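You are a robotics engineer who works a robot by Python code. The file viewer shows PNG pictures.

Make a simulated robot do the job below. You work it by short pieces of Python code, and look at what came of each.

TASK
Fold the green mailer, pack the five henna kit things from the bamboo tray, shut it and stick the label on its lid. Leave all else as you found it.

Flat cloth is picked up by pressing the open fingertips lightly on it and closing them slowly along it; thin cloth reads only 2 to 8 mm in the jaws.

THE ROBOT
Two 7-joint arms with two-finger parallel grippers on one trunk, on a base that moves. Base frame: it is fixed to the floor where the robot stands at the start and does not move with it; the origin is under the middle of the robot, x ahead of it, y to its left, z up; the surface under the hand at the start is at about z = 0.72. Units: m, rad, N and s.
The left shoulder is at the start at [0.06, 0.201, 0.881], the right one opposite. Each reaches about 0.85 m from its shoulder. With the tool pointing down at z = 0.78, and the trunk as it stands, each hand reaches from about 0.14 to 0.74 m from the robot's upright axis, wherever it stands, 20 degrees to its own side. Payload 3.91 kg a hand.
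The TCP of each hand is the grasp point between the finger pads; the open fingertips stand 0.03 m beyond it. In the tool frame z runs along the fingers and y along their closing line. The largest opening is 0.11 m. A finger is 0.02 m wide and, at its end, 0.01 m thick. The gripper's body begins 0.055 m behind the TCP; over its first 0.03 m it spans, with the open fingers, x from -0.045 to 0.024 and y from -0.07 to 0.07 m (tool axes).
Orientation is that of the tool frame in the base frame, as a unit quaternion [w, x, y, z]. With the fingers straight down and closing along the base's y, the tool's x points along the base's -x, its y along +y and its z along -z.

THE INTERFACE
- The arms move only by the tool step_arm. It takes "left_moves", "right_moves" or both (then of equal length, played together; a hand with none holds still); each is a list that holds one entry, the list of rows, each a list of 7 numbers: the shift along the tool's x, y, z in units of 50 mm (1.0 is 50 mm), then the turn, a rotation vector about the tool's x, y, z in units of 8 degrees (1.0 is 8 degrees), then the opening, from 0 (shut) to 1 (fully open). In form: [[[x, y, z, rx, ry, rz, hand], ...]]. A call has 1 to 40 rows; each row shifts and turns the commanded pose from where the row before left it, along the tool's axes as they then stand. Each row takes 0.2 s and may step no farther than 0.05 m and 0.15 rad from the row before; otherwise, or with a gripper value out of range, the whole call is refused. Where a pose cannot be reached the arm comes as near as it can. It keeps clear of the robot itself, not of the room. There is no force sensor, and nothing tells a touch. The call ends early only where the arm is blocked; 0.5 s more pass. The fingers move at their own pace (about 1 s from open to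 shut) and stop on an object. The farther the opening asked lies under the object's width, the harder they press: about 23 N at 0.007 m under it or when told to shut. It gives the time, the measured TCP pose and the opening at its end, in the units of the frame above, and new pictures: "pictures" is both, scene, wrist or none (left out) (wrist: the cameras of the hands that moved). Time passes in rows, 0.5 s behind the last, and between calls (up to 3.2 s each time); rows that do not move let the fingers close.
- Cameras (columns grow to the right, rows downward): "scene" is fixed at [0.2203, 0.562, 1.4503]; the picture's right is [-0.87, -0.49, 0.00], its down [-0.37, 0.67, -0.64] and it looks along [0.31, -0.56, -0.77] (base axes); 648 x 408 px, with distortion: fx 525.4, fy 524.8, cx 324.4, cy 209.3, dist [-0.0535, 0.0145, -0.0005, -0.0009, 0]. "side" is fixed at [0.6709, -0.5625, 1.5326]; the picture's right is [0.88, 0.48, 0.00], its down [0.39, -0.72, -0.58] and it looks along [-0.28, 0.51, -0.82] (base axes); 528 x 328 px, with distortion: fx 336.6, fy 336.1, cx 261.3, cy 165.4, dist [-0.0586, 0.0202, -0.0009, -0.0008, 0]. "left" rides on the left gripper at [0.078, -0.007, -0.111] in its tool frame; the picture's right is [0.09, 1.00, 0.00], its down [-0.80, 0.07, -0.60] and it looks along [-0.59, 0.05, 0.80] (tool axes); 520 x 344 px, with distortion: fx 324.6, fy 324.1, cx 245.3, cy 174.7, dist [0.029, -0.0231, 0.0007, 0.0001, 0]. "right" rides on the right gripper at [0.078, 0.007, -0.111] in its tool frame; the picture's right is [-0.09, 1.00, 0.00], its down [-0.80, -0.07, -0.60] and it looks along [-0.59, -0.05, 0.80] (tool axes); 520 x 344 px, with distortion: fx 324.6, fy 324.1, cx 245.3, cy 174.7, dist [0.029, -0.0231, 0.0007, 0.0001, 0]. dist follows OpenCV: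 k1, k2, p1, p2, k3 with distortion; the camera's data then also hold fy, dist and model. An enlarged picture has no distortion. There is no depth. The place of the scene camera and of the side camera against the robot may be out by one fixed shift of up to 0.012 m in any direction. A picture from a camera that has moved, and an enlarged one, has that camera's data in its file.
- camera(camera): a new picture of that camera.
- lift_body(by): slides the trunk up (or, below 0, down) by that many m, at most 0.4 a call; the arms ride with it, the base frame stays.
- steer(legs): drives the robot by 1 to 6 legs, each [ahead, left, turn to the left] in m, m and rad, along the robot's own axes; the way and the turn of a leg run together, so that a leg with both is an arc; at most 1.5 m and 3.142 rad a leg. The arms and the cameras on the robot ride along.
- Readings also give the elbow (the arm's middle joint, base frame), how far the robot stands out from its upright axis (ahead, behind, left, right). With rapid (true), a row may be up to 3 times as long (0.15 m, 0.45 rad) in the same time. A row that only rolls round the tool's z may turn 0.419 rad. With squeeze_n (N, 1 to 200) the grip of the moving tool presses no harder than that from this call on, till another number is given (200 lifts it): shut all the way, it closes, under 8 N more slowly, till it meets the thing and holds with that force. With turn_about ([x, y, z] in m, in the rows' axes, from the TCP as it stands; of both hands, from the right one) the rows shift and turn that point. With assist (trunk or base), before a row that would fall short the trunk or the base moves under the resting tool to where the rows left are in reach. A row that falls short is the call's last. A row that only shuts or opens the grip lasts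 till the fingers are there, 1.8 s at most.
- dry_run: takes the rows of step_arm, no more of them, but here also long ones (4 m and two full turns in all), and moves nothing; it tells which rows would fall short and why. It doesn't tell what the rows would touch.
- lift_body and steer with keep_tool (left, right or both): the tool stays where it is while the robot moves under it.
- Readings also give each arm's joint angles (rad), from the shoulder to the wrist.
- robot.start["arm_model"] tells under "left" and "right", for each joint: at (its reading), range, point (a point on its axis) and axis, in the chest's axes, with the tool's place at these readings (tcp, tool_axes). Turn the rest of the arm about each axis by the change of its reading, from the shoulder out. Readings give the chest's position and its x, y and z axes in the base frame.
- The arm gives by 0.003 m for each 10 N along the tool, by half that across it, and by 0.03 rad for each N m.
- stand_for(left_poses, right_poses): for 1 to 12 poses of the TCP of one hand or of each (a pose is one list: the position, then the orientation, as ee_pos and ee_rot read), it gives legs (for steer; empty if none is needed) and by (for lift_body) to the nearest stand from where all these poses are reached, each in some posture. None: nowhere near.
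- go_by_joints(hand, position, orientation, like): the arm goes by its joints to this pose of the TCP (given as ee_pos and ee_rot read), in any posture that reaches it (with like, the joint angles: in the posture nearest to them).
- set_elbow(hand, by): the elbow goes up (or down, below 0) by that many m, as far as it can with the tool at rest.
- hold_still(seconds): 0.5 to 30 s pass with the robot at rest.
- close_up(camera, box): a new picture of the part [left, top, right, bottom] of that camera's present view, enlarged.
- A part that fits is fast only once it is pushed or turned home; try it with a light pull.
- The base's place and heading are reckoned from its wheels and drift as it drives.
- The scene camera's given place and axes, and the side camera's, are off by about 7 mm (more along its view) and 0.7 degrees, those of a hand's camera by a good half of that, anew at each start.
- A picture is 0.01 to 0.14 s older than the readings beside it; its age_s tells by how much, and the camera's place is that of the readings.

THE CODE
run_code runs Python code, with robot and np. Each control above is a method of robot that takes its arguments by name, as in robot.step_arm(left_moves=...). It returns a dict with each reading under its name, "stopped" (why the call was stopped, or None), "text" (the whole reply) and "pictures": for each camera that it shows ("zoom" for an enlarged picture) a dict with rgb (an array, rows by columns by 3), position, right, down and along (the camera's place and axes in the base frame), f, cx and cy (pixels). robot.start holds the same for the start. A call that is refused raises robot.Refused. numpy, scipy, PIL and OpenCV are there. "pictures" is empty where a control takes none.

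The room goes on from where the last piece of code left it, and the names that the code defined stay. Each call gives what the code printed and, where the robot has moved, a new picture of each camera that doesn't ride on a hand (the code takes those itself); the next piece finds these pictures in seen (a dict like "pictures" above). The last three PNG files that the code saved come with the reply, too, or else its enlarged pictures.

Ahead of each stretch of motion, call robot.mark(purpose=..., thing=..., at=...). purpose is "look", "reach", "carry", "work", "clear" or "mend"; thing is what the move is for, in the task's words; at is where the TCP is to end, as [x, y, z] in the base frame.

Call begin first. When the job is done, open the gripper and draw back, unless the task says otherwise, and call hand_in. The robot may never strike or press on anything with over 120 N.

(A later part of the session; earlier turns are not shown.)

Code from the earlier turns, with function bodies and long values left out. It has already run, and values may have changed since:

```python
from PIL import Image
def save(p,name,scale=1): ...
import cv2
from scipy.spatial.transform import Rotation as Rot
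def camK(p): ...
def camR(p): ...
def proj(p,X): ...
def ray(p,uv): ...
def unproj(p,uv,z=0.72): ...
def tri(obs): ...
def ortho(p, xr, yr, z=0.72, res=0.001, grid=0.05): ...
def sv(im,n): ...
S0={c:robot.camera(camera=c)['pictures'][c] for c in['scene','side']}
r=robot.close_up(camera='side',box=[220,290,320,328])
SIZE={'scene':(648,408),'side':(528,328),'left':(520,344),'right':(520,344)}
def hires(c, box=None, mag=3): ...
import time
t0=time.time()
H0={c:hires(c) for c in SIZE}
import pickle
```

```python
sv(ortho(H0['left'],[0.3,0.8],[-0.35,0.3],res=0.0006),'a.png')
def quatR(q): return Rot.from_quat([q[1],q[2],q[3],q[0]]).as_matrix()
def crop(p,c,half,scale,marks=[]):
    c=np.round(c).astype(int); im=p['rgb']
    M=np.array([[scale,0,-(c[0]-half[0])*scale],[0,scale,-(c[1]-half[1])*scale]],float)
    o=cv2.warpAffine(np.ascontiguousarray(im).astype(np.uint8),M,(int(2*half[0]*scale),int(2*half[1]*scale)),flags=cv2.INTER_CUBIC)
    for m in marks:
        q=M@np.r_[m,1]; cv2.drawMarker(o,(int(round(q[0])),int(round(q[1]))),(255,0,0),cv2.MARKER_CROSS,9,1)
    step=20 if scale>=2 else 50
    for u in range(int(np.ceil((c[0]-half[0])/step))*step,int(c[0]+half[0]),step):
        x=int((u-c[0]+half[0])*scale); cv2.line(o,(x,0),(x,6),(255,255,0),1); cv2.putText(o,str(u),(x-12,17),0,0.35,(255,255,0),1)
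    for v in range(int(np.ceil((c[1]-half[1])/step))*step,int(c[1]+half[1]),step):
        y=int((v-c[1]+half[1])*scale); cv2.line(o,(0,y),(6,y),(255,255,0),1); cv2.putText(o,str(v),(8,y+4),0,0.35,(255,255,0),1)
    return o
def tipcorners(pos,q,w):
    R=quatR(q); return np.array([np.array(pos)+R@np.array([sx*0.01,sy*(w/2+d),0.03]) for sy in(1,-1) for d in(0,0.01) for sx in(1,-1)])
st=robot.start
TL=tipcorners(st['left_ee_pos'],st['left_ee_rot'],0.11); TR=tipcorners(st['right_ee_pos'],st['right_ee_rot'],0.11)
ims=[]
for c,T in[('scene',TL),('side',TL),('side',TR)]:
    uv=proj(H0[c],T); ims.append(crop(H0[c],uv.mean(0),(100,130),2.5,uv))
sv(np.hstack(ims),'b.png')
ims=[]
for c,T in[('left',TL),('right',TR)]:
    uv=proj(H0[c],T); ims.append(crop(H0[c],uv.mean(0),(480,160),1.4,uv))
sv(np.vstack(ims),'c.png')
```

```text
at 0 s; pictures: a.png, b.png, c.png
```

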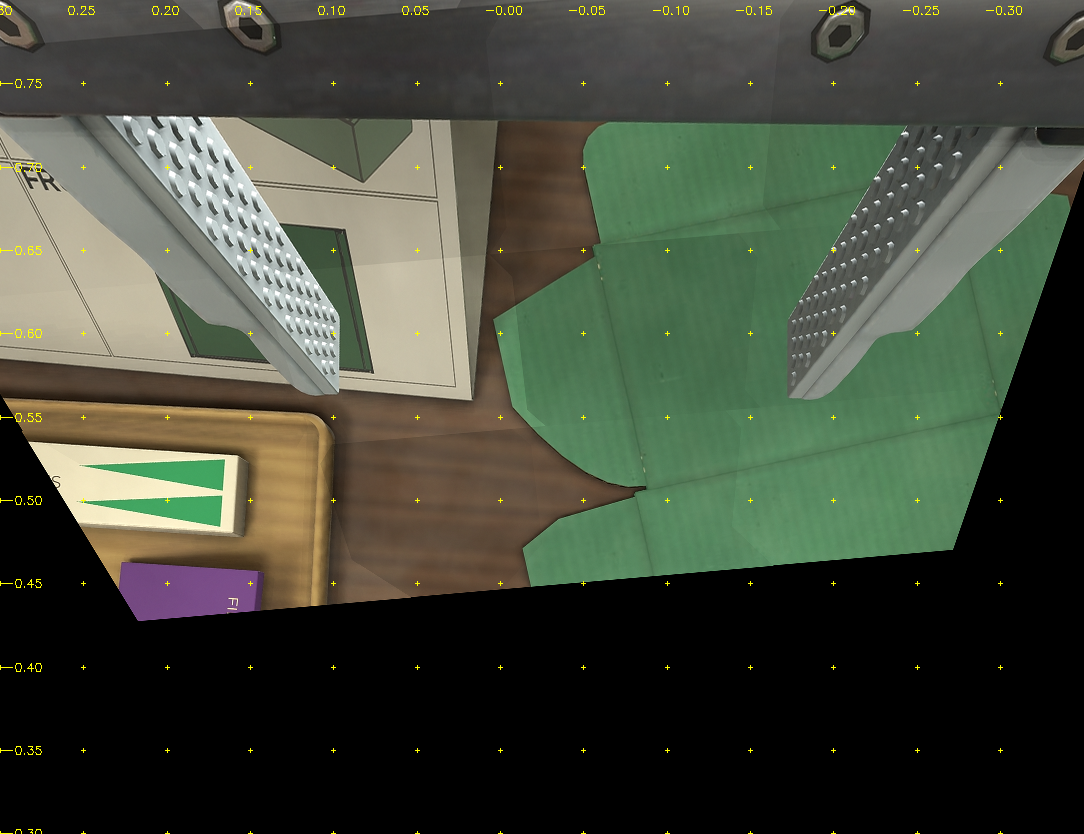

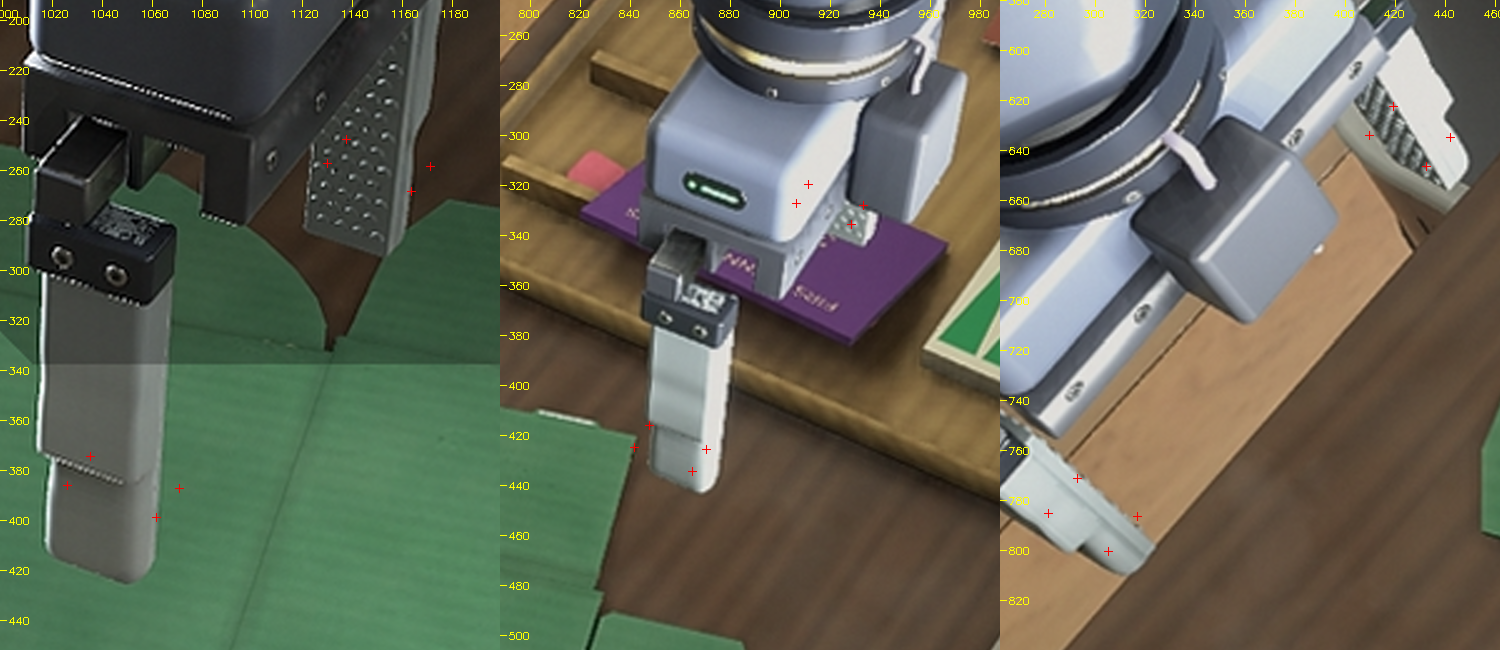

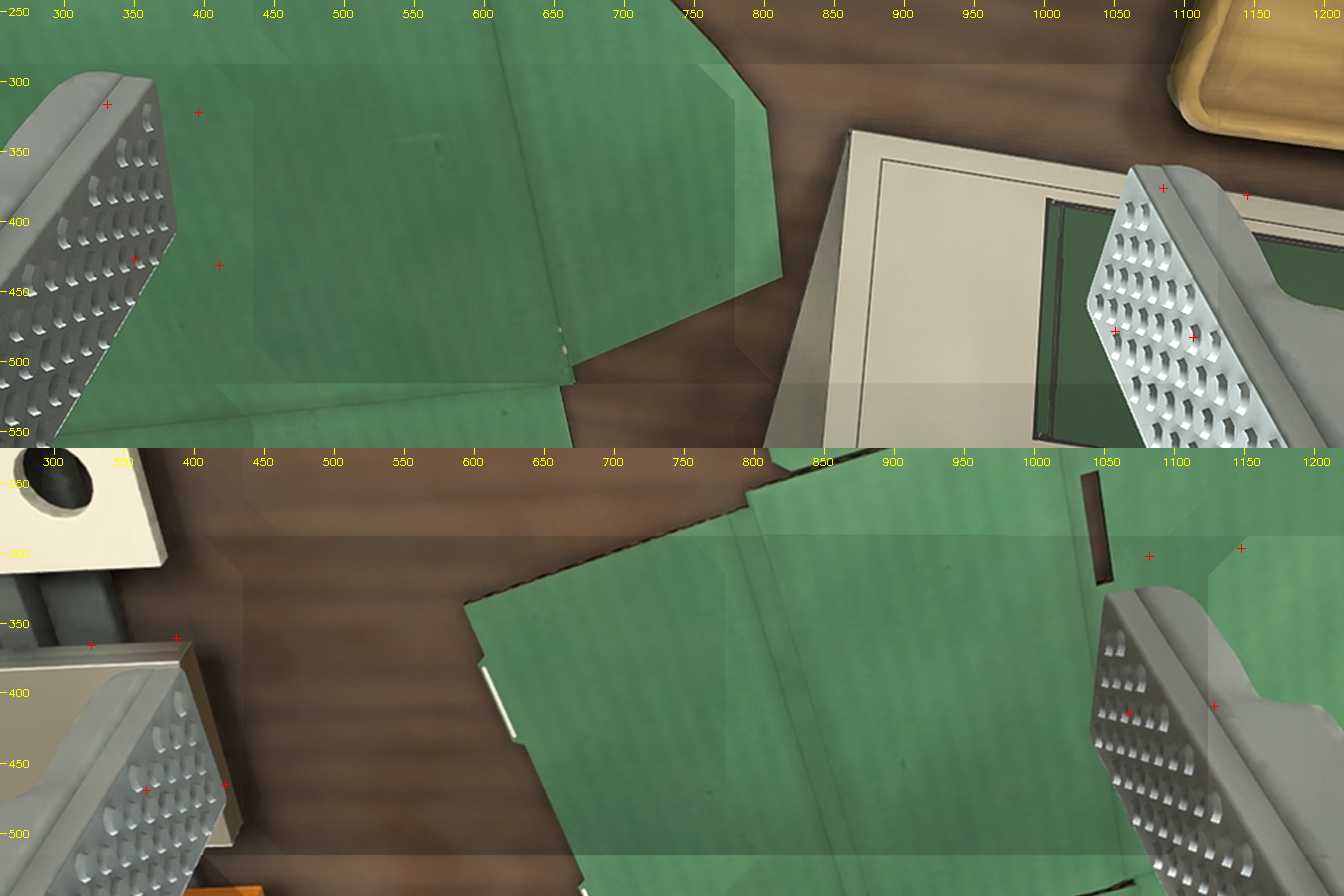

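```python
from scipy.optimize import least_squares
F={'A':dict(side=(262,222),scene=(214,243),left=(594,245)),'B':dict(side=(619,144),scene=(563,165)),'C':dict(side=(163,299),left=(493,320)),
'D':dict(side=(182,386),scene=(138,406),left=(513,407)),'E':dict(side=(305,472),scene=(258,491),left=(635,492)),'F':dict(side=(231,497),scene=(185,517),left=(559,518)),
'G':dict(side=(194,528),scene=(151,547),left=(523,548)),'H':dict(side=(202,626),scene=(158,646)),'I':dict(side=(71,666),scene=(31,688)),'J':dict(side=(124,897),scene=(82,917)),
'K1':dict(side=(352,656),scene=(307,674)),'K2':dict(side=(382,788),scene=(337,806)),'K3':dict(side=(721,573),scene=(668,589)),'K4':dict(side=(751,706),right=(751,712)),
'L':dict(side=(846,483),scene=(786,499),right=(843,488)),'M':dict(scene=(918,480),right=(978,470)),'N':dict(side=(1033,695),right=(1030,701)),'O':dict(side=(910,835),right=(909,839)),
'P':dict(side=(902,737),right=(901,741)),'Q':dict(side=(811,390),scene=(752,407)),'R':dict(side=(740,169),scene=(682,190)),'S':dict(side=(269,220),right=(267,227),left=(600,243))}
OBS=[]
names=list(F)
for i,n in enumerate(names):
    for c,(u,v) in F[n].items():
        X=np.array([0.8-v*0.0006,(0.3 if c=='left' else 0.1)-u*0.0006,0.72]); OBS.append((c,i,proj(H0[c],X)))
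def tp(hand,sx,sy,s=st): 
    return np.array(s[hand+'_ee_pos'])+quatR(s[hand+'_ee_rot'])@np.array([sx*0.01,sy*s[hand+'_width']/2,0.03])
FING=[('left','left',1,-1,(364,299)),('left','left',-1,-1,(380,408)),('left','left',1,1,(1063,361)),('left','left',-1,1,(1030,459)),
('right','right',1,-1,(390,382)),('right','right',-1,-1,(422,478)),('right','right',1,1,(1050,328)),('right','right',-1,1,(1040,431)),
('scene','left',1,-1,(1153,294)),('scene','left',-1,-1,(1121,283)),('side','left',-1,1,(934,344)),('side','right',-1,1,(441,656)),('side','right',-1,-1,(324,799))]
CAMS=['scene','side','left','right']
def corr(p,d):
    q=dict(p); R=camR(p)
    q['position']=np.array(p['position'])+R.T@d[:3]; R2=Rot.from_rotvec(d[3:]).as_matrix()@R
    q['right'],q['down'],q['along']=R2; return q
def res(x):
    D=x[:24].reshape(4,6); z=x[24]; tipz=x[25]; hw=x[26]; ho=x[27:33].reshape(2,3); P=x[33:].reshape(-1,2); cs={c:corr(H0[c],D[i]) for i,c in enumerate(CAMS)}
    r=[]
    for c,i,uv in OBS: r+=list((proj(cs[c],np.r_[P[i],z])-uv)/(1.0 if c in('scene','side') else 1.8))
    for c,h,sx,sy,uv in FING:
        X=np.array(st[h+'_ee_pos'])+ho[0 if h=='left' else 1]+quatR(st[h+'_ee_rot'])@np.array([sx*hw,sy*0.055,tipz])
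        r+=list((proj(cs[c],X)-uv)/(1.5 if c in('scene','side') else 3))
    for i,c in enumerate(CAMS):
        s=(0.009,0.01) if i<2 else (0.003,0.006)
        r+=list(D[i,:3]/s[0])+list(D[i,3:]/s[1])
    r+=[(z-0.722)/0.006,(tipz-0.03)/0.002,(hw-0.01)/0.001]+list(ho.ravel()/0.0008)
    return np.array(r)
P0=np.array([[0.8-list(F[n].values())[0][1]*0.0006,0.1-list(F[n].values())[0][0]*0.0006] for n in names])
x0=np.r_[np.zeros(24),0.722,0.03,0.01,np.zeros(6),P0.ravel()]
sol=least_squares(res,x0,x_scale=0.001); x=sol.x
np.set_printoptions(precision=4,suppress=True,linewidth=160)
print(x[:24].reshape(4,6),x[24:33],sol.cost); print(np.round(sol.fun,1))
cov=np.linalg.inv(sol.jac.T@sol.jac); print(np.sqrt(np.diag(cov))[24:37])
CORR={c:x[:24].reshape(4,6)[i].copy() for i,c in enumerate(CAMS)}
PTS={n:x[33:].reshape(-1,2)[i] for i,n in enumerate(names)}; print(PTS)
```

```text
[[-0.0045 -0.0046  0.0046 -0.0108 -0.0117 -0.0022]
 [-0.0048 -0.0041  0.0015 -0.0034  0.0005  0.0017]
 [ 0.0036  0.0013  0.0021  0.0062 -0.0015  0.0061]
 [ 0.0024 -0.0017 -0.0058 -0.0053  0.0002  0.0002]] [ 0.7197  0.031   0.0097 -0.0004 -0.0004  0.0003  0.0006 -0.     -0.0005] 14.655662413403727
[-0.1  0.1  0.6 -0.1  0.5  0.8  0.1 -0.1  0.1 -0.2  0.  -0.1 -0.1  0.  -0.   0.5  0.3  0.4  0.1  0.3  0.7  0.1 -0.  -0.3  0.1 -0.6  0.4 -0.5 -0.1  0.1 -0.4
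 -0.2  0.5  0.4 -0.2  0.7 -0.5 -0.4  0.  -0.2  0.  -0.1 -0.8  0.3 -0.4  0.2  0.2 -0.7  0.1 -0.3  0.   0.2  0.   0.1 -0.3 -0.2 -0.2 -0.1 -0.2  0.3 -0.2  0.4
 -0.2  0.2  0.3  0.1  0.5 -0.4  0.2 -0.4 -0.4 -0.3 -0.   0.2 -0.1  0.  -0.2 -0.4 -0.2  0.4  0.1  0.3  0.1 -0.2  0.3  0.5  0.2 -0.4  0.3 -0.1  0.3 -0.1 -0.2
 -0.  -0.2 -0.  -0.4 -0.2 -0.   0.  -0.   0.4  0.4  0.1  0.4  0.  -0.2 -0.5 -0.1  0.4 -0.2  0.3 -0.1  0.1  0.4 -0.   0.  -0.3  0.1 -0.3 -0.3 -0.1 -0.1  0.4
 -0.9  0.7 -0.  -1.  -0.5 -0.5  0.5 -1.1 -1.2 -0.2 -0.5 -0.5  0.2 -0.3  0.1  0.2  1.2  0.4  0.7  1.  -0.3  1.   0.8 -0.6 -1.9 -0.9  0.   0.  -0.4  0.5 -0.3
 -0.5 -0.5  0.4  0.8 -0.  -0.6]
[0.0018 0.0014 0.0002 0.0007 0.0007 0.0007 0.0007 0.0007 0.0007 0.0013 0.0012 0.0014 0.0012]
{'A': array([ 0.6587, -0.0514]), 'B': array([ 0.7061, -0.2663]), 'C': array([0.6122, 0.0086]), 'D': array([ 0.5601, -0.0036]), 'E': array([ 0.5088, -0.0772]), 'F': array([ 0.4932, -0.032 ]), 'G': array([ 0.4749, -0.0105]), 'H': array([ 0.4151, -0.015 ]), 'I': array([0.3903, 0.0631]), 'J': array([0.2514, 0.0327]), 'K1': array([ 0.3976, -0.106 ]), 'K2': array([ 0.3175, -0.1239]), 'K3': array([ 0.448 , -0.3285]), 'K4': array([ 0.3679, -0.3466]), 'L': array([ 0.5026, -0.4029]), 'M': array([ 0.5137, -0.4843]), 'N': array([ 0.3748, -0.516 ]), 'O': array([ 0.2909, -0.4424]), 'P': array([ 0.35  , -0.4375]), 'Q': array([ 0.5585, -0.3821]), 'R': array([ 0.691 , -0.3394]), 'S': array([ 0.6596, -0.0554])}
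at 0 s; pictures: none, as the robot has not moved
```

```python
def fix(p,c=None):
    c=c or p.get('cam'); q=corr(p,CORR[c]); q['cam']=c; return q
def fixzoom(z,base,c):
    # a close-up has its own axes: carry the base camera's correction over
    b=corr(base,CORR[c]); T=camR(base).T@camR(b); q=dict(z); q['position']=b['position']; q['right'],q['down'],q['along']=camR(z)@T; q['cam']=c; return q
class Frame:
    def __init__(s,x,y,a,z=0.718): s.o=np.array([x,y,z]); s.a=np.radians(a); s.R=Rot.from_euler('z',a,degrees=True).as_matrix()
    def w(s,p): return np.asarray(p,float)@s.R.T+s.o
    def l(s,p): return (np.asarray(p,float)-s.o)@s.R
    def __repr__(s): return 'Frame(%.4f,%.4f,%.2f)'%(s.o[0],s.o[1],np.degrees(s.a))
BF=Frame(0.38275,-0.22625,12.73)
def orthoF(p,Fr,xr,yr,z=0.002,res=0.0005,grid=0.02):
    xs=np.arange(xr[1],xr[0],-res); ys=np.arange(yr[1],yr[0],-res)
    X,Y=np.meshgrid(xs,ys,indexing='ij'); uv=proj(p,Fr.w(np.stack([X,Y,np.full_like(X,z)],-1))).astype(np.float32)
    im=cv2.remap(np.ascontiguousarray(p['rgb']).astype(np.uint8),uv[...,0],uv[...,1],cv2.INTER_CUBIC)
    for gx in np.arange(np.ceil(xr[0]/grid)*grid,xr[1],grid):
        r=int(round((xr[1]-gx)/res)); cv2.putText(im,'%d'%round(gx*1000),(2,r+4),0,0.35,(255,255,0),1)
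        for gy in np.arange(np.ceil(yr[0]/grid)*grid,yr[1],grid):
            c=int(round((yr[1]-gy)/res)); cv2.drawMarker(im,(c,r),(255,255,0),cv2.MARKER_CROSS,3,1)
    for gy in np.arange(np.ceil(yr[0]/grid)*grid,yr[1],grid):
        c=int(round((yr[1]-gy)/res)); cv2.putText(im,'%d'%round(gy*1000),(c-12,12),0,0.35,(255,255,0),1)
    return im
C0={c:fix(H0[c],c) for c in CAMS}
sv(orthoF(C0['side'],BF,[-0.2,0.4],[-0.32,0.32]),'a.png')
for n in names: print(n,np.round(BF.l(np.r_[PTS[n],0.72])*1000,1))
def zoom(c,box,base=None):
    base=base or robot.camera(camera=c)['pictures'][c]
    return fixzoom(robot.close_up(camera=c,box=[int(b) for b in box])['pictures']['zoom'],base,c)
def zoomat(c,X,mag=6,base=None):
    base=base or robot.camera(camera=c)['pictures'][c]; W,H=SIZE[c]; u,v=proj(fix(base,c),X); w,h=W/mag/2,H/mag/2
    u=np.clip(u,w,W-w); v=np.clip(v,h,H-h)
    return zoom(c,[u-w,v-h,u+w,v+h],base)
save(zoomat('scene',BF.w([0,0.27,0])),'b.png',2)
save(zoomat('scene',BF.w([-0.08,0.17,0])),'c.png',2)
```

```text
A [307.7 109.8   2. ]
B [ 306.6 -110.3    2. ]
C [275.6 178.5   2. ]
D [222.  178.1   2. ]
E [155.8 117.6   2. ]
F [150.5 165.2   2. ]
G [137.5 190.1   2. ]
H [ 78.2 198.9   2. ]
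I [ 71.2 280.6   2. ]
J [-71.1 281.5   2. ]
K1 [ 40.9 114.1   2. ]
K2 [-41.1 114.2   2. ]
K3 [  41.1 -114.1    2. ]
K4 [ -41.  -114.2    2. ]
L [  77.9 -198.7    2. ]
M [  70.9 -280.6    2. ]
N [ -71.6 -280.8    2. ]
O [-137.2 -190.6    2. ]
P [ -78.5 -198.9    2. ]
Q [ 137.1 -190.7    2. ]
R [ 275.7 -178.3    2. ]
S [307.7 105.6   2. ]
at 0 s; pictures: a.png, b.png, c.png
```

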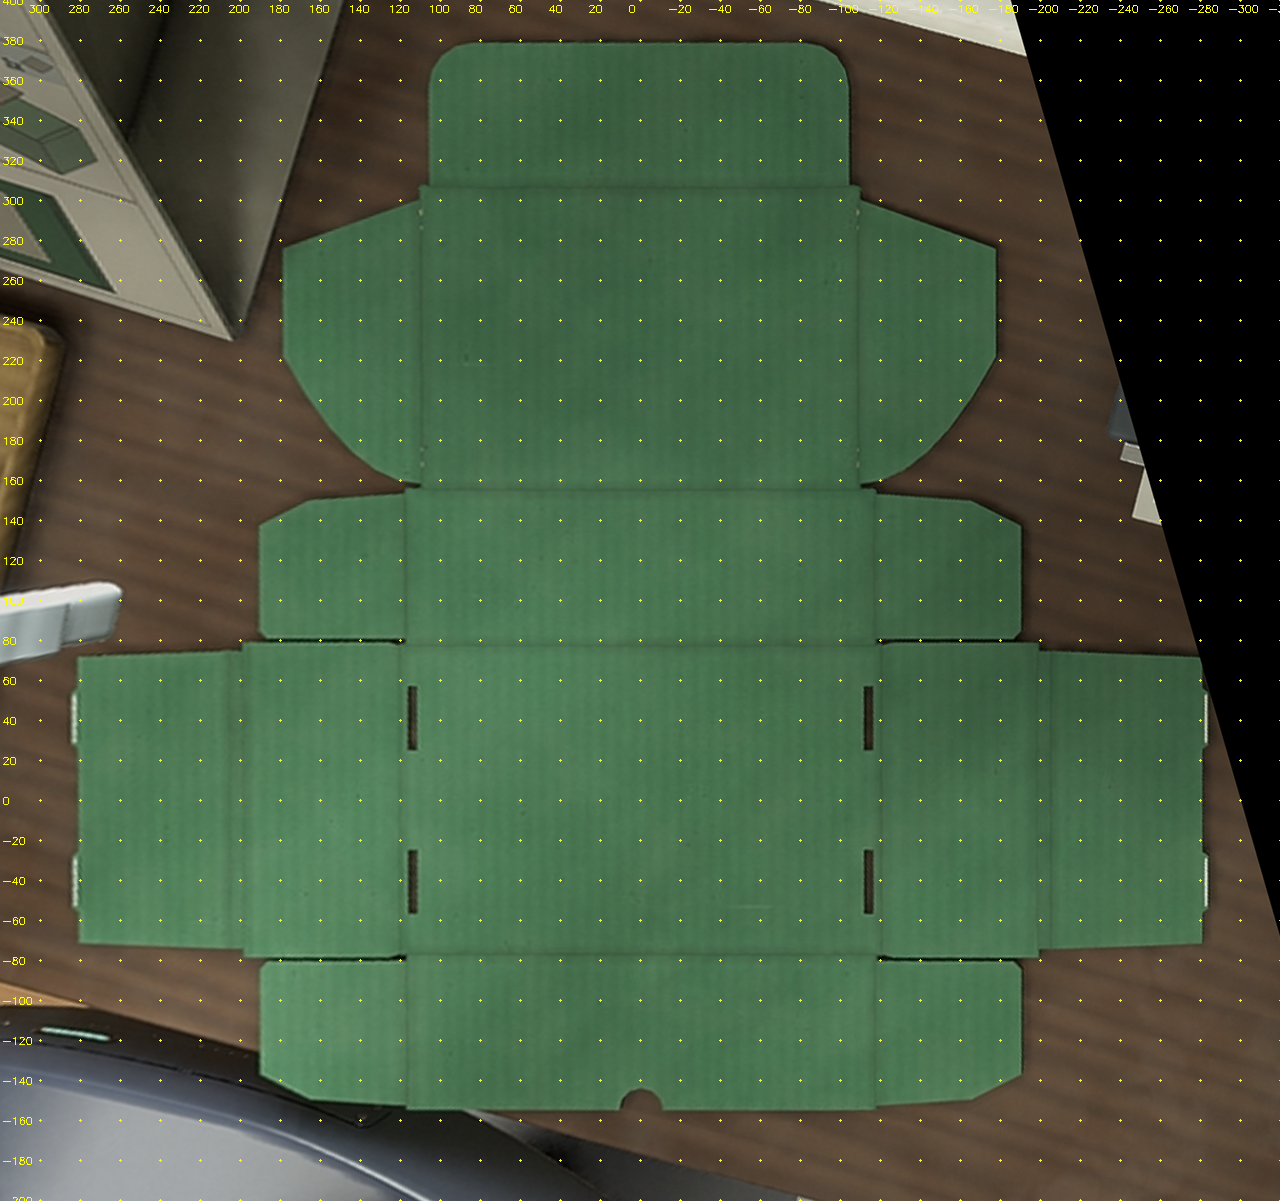

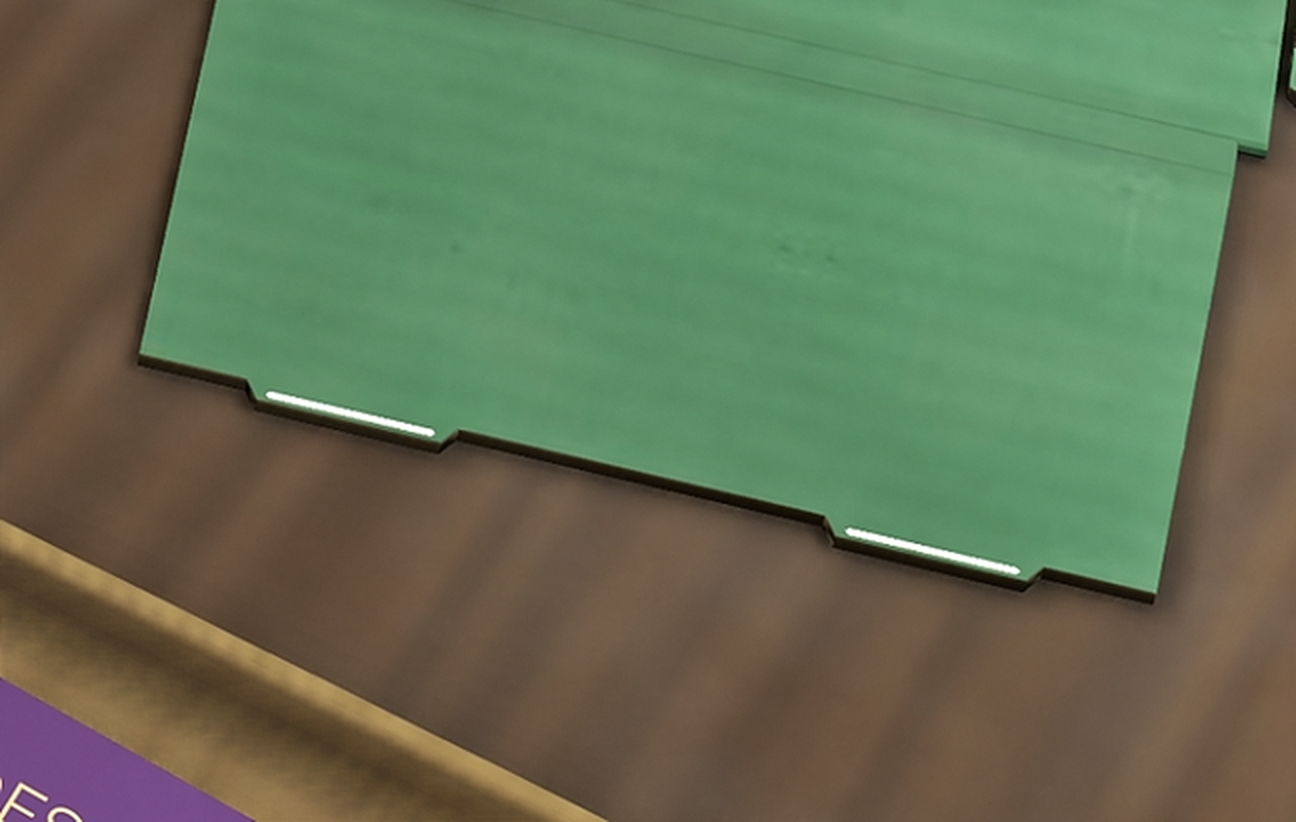

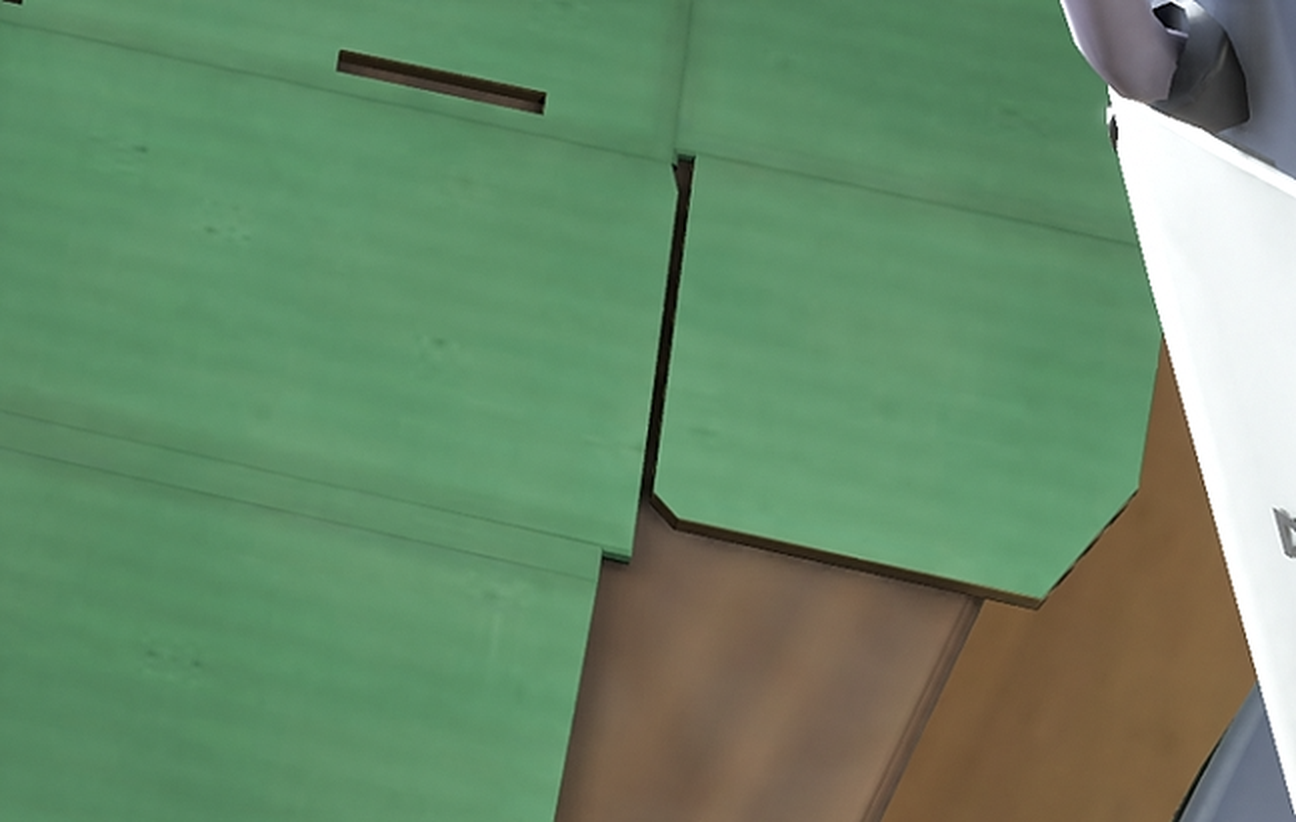

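```python
def pose(s,h): return np.array(s[h+'_ee_pos']),quatR(s[h+'_ee_rot'])
def planeview(p,o,ex,ey,xr,yr,res=0.0005,grid=0.02):
    xs=np.arange(xr[0],xr[1],res); ys=np.arange(yr[1],yr[0],-res)
    Y,X=np.meshgrid(ys,xs,indexing='ij'); uv=proj(p,np.array(o)+X[...,None]*np.array(ex)+Y[...,None]*np.array(ey)).astype(np.float32)
    im=cv2.remap(np.ascontiguousarray(p['rgb']).astype(np.uint8),uv[...,0],uv[...,1],cv2.INTER_CUBIC)
    for gy in np.arange(np.ceil(yr[0]/grid)*grid,yr[1],grid):
        r=int(round((yr[1]-gy)/res)); cv2.putText(im,'%d'%round(gy*1000),(2,r+4),0,0.35,(255,255,0),1)
        for gx in np.arange(np.ceil(xr[0]/grid)*grid,xr[1],grid):
            cv2.drawMarker(im,(int(round((gx-xr[0])/res)),r),(255,0,0),cv2.MARKER_CROSS,3,1)
    for gx in np.arange(np.ceil(xr[0]/grid)*grid,xr[1],grid):
        cv2.putText(im,'%d'%round(gx*1000),(int(round((gx-xr[0])/res))-10,12),0,0.35,(255,255,0),1)
    return im
pl,Rl=pose(st,'left'); pr,Rr=pose(st,'right')
a=planeview(C0['side'],pl,[1,0,0],[0,0,1],[-0.16,0.12],[-0.08,0.34])
b=planeview(C0['scene'],pl,[-1,0,0],[0,0,1],[-0.12,0.16],[-0.08,0.34])
c=planeview(C0['side'],pr,[0,1,0],[0,0,1],[-0.14,0.14],[-0.08,0.34])
sv(np.hstack([a,b,c]),'a.png')
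sv(C0['side']['rgb'],'b.png')
sv(C0['scene']['rgb'][:,600:],'c.png')
```

```text
at 0 s; pictures: a.png, b.png, c.png
```

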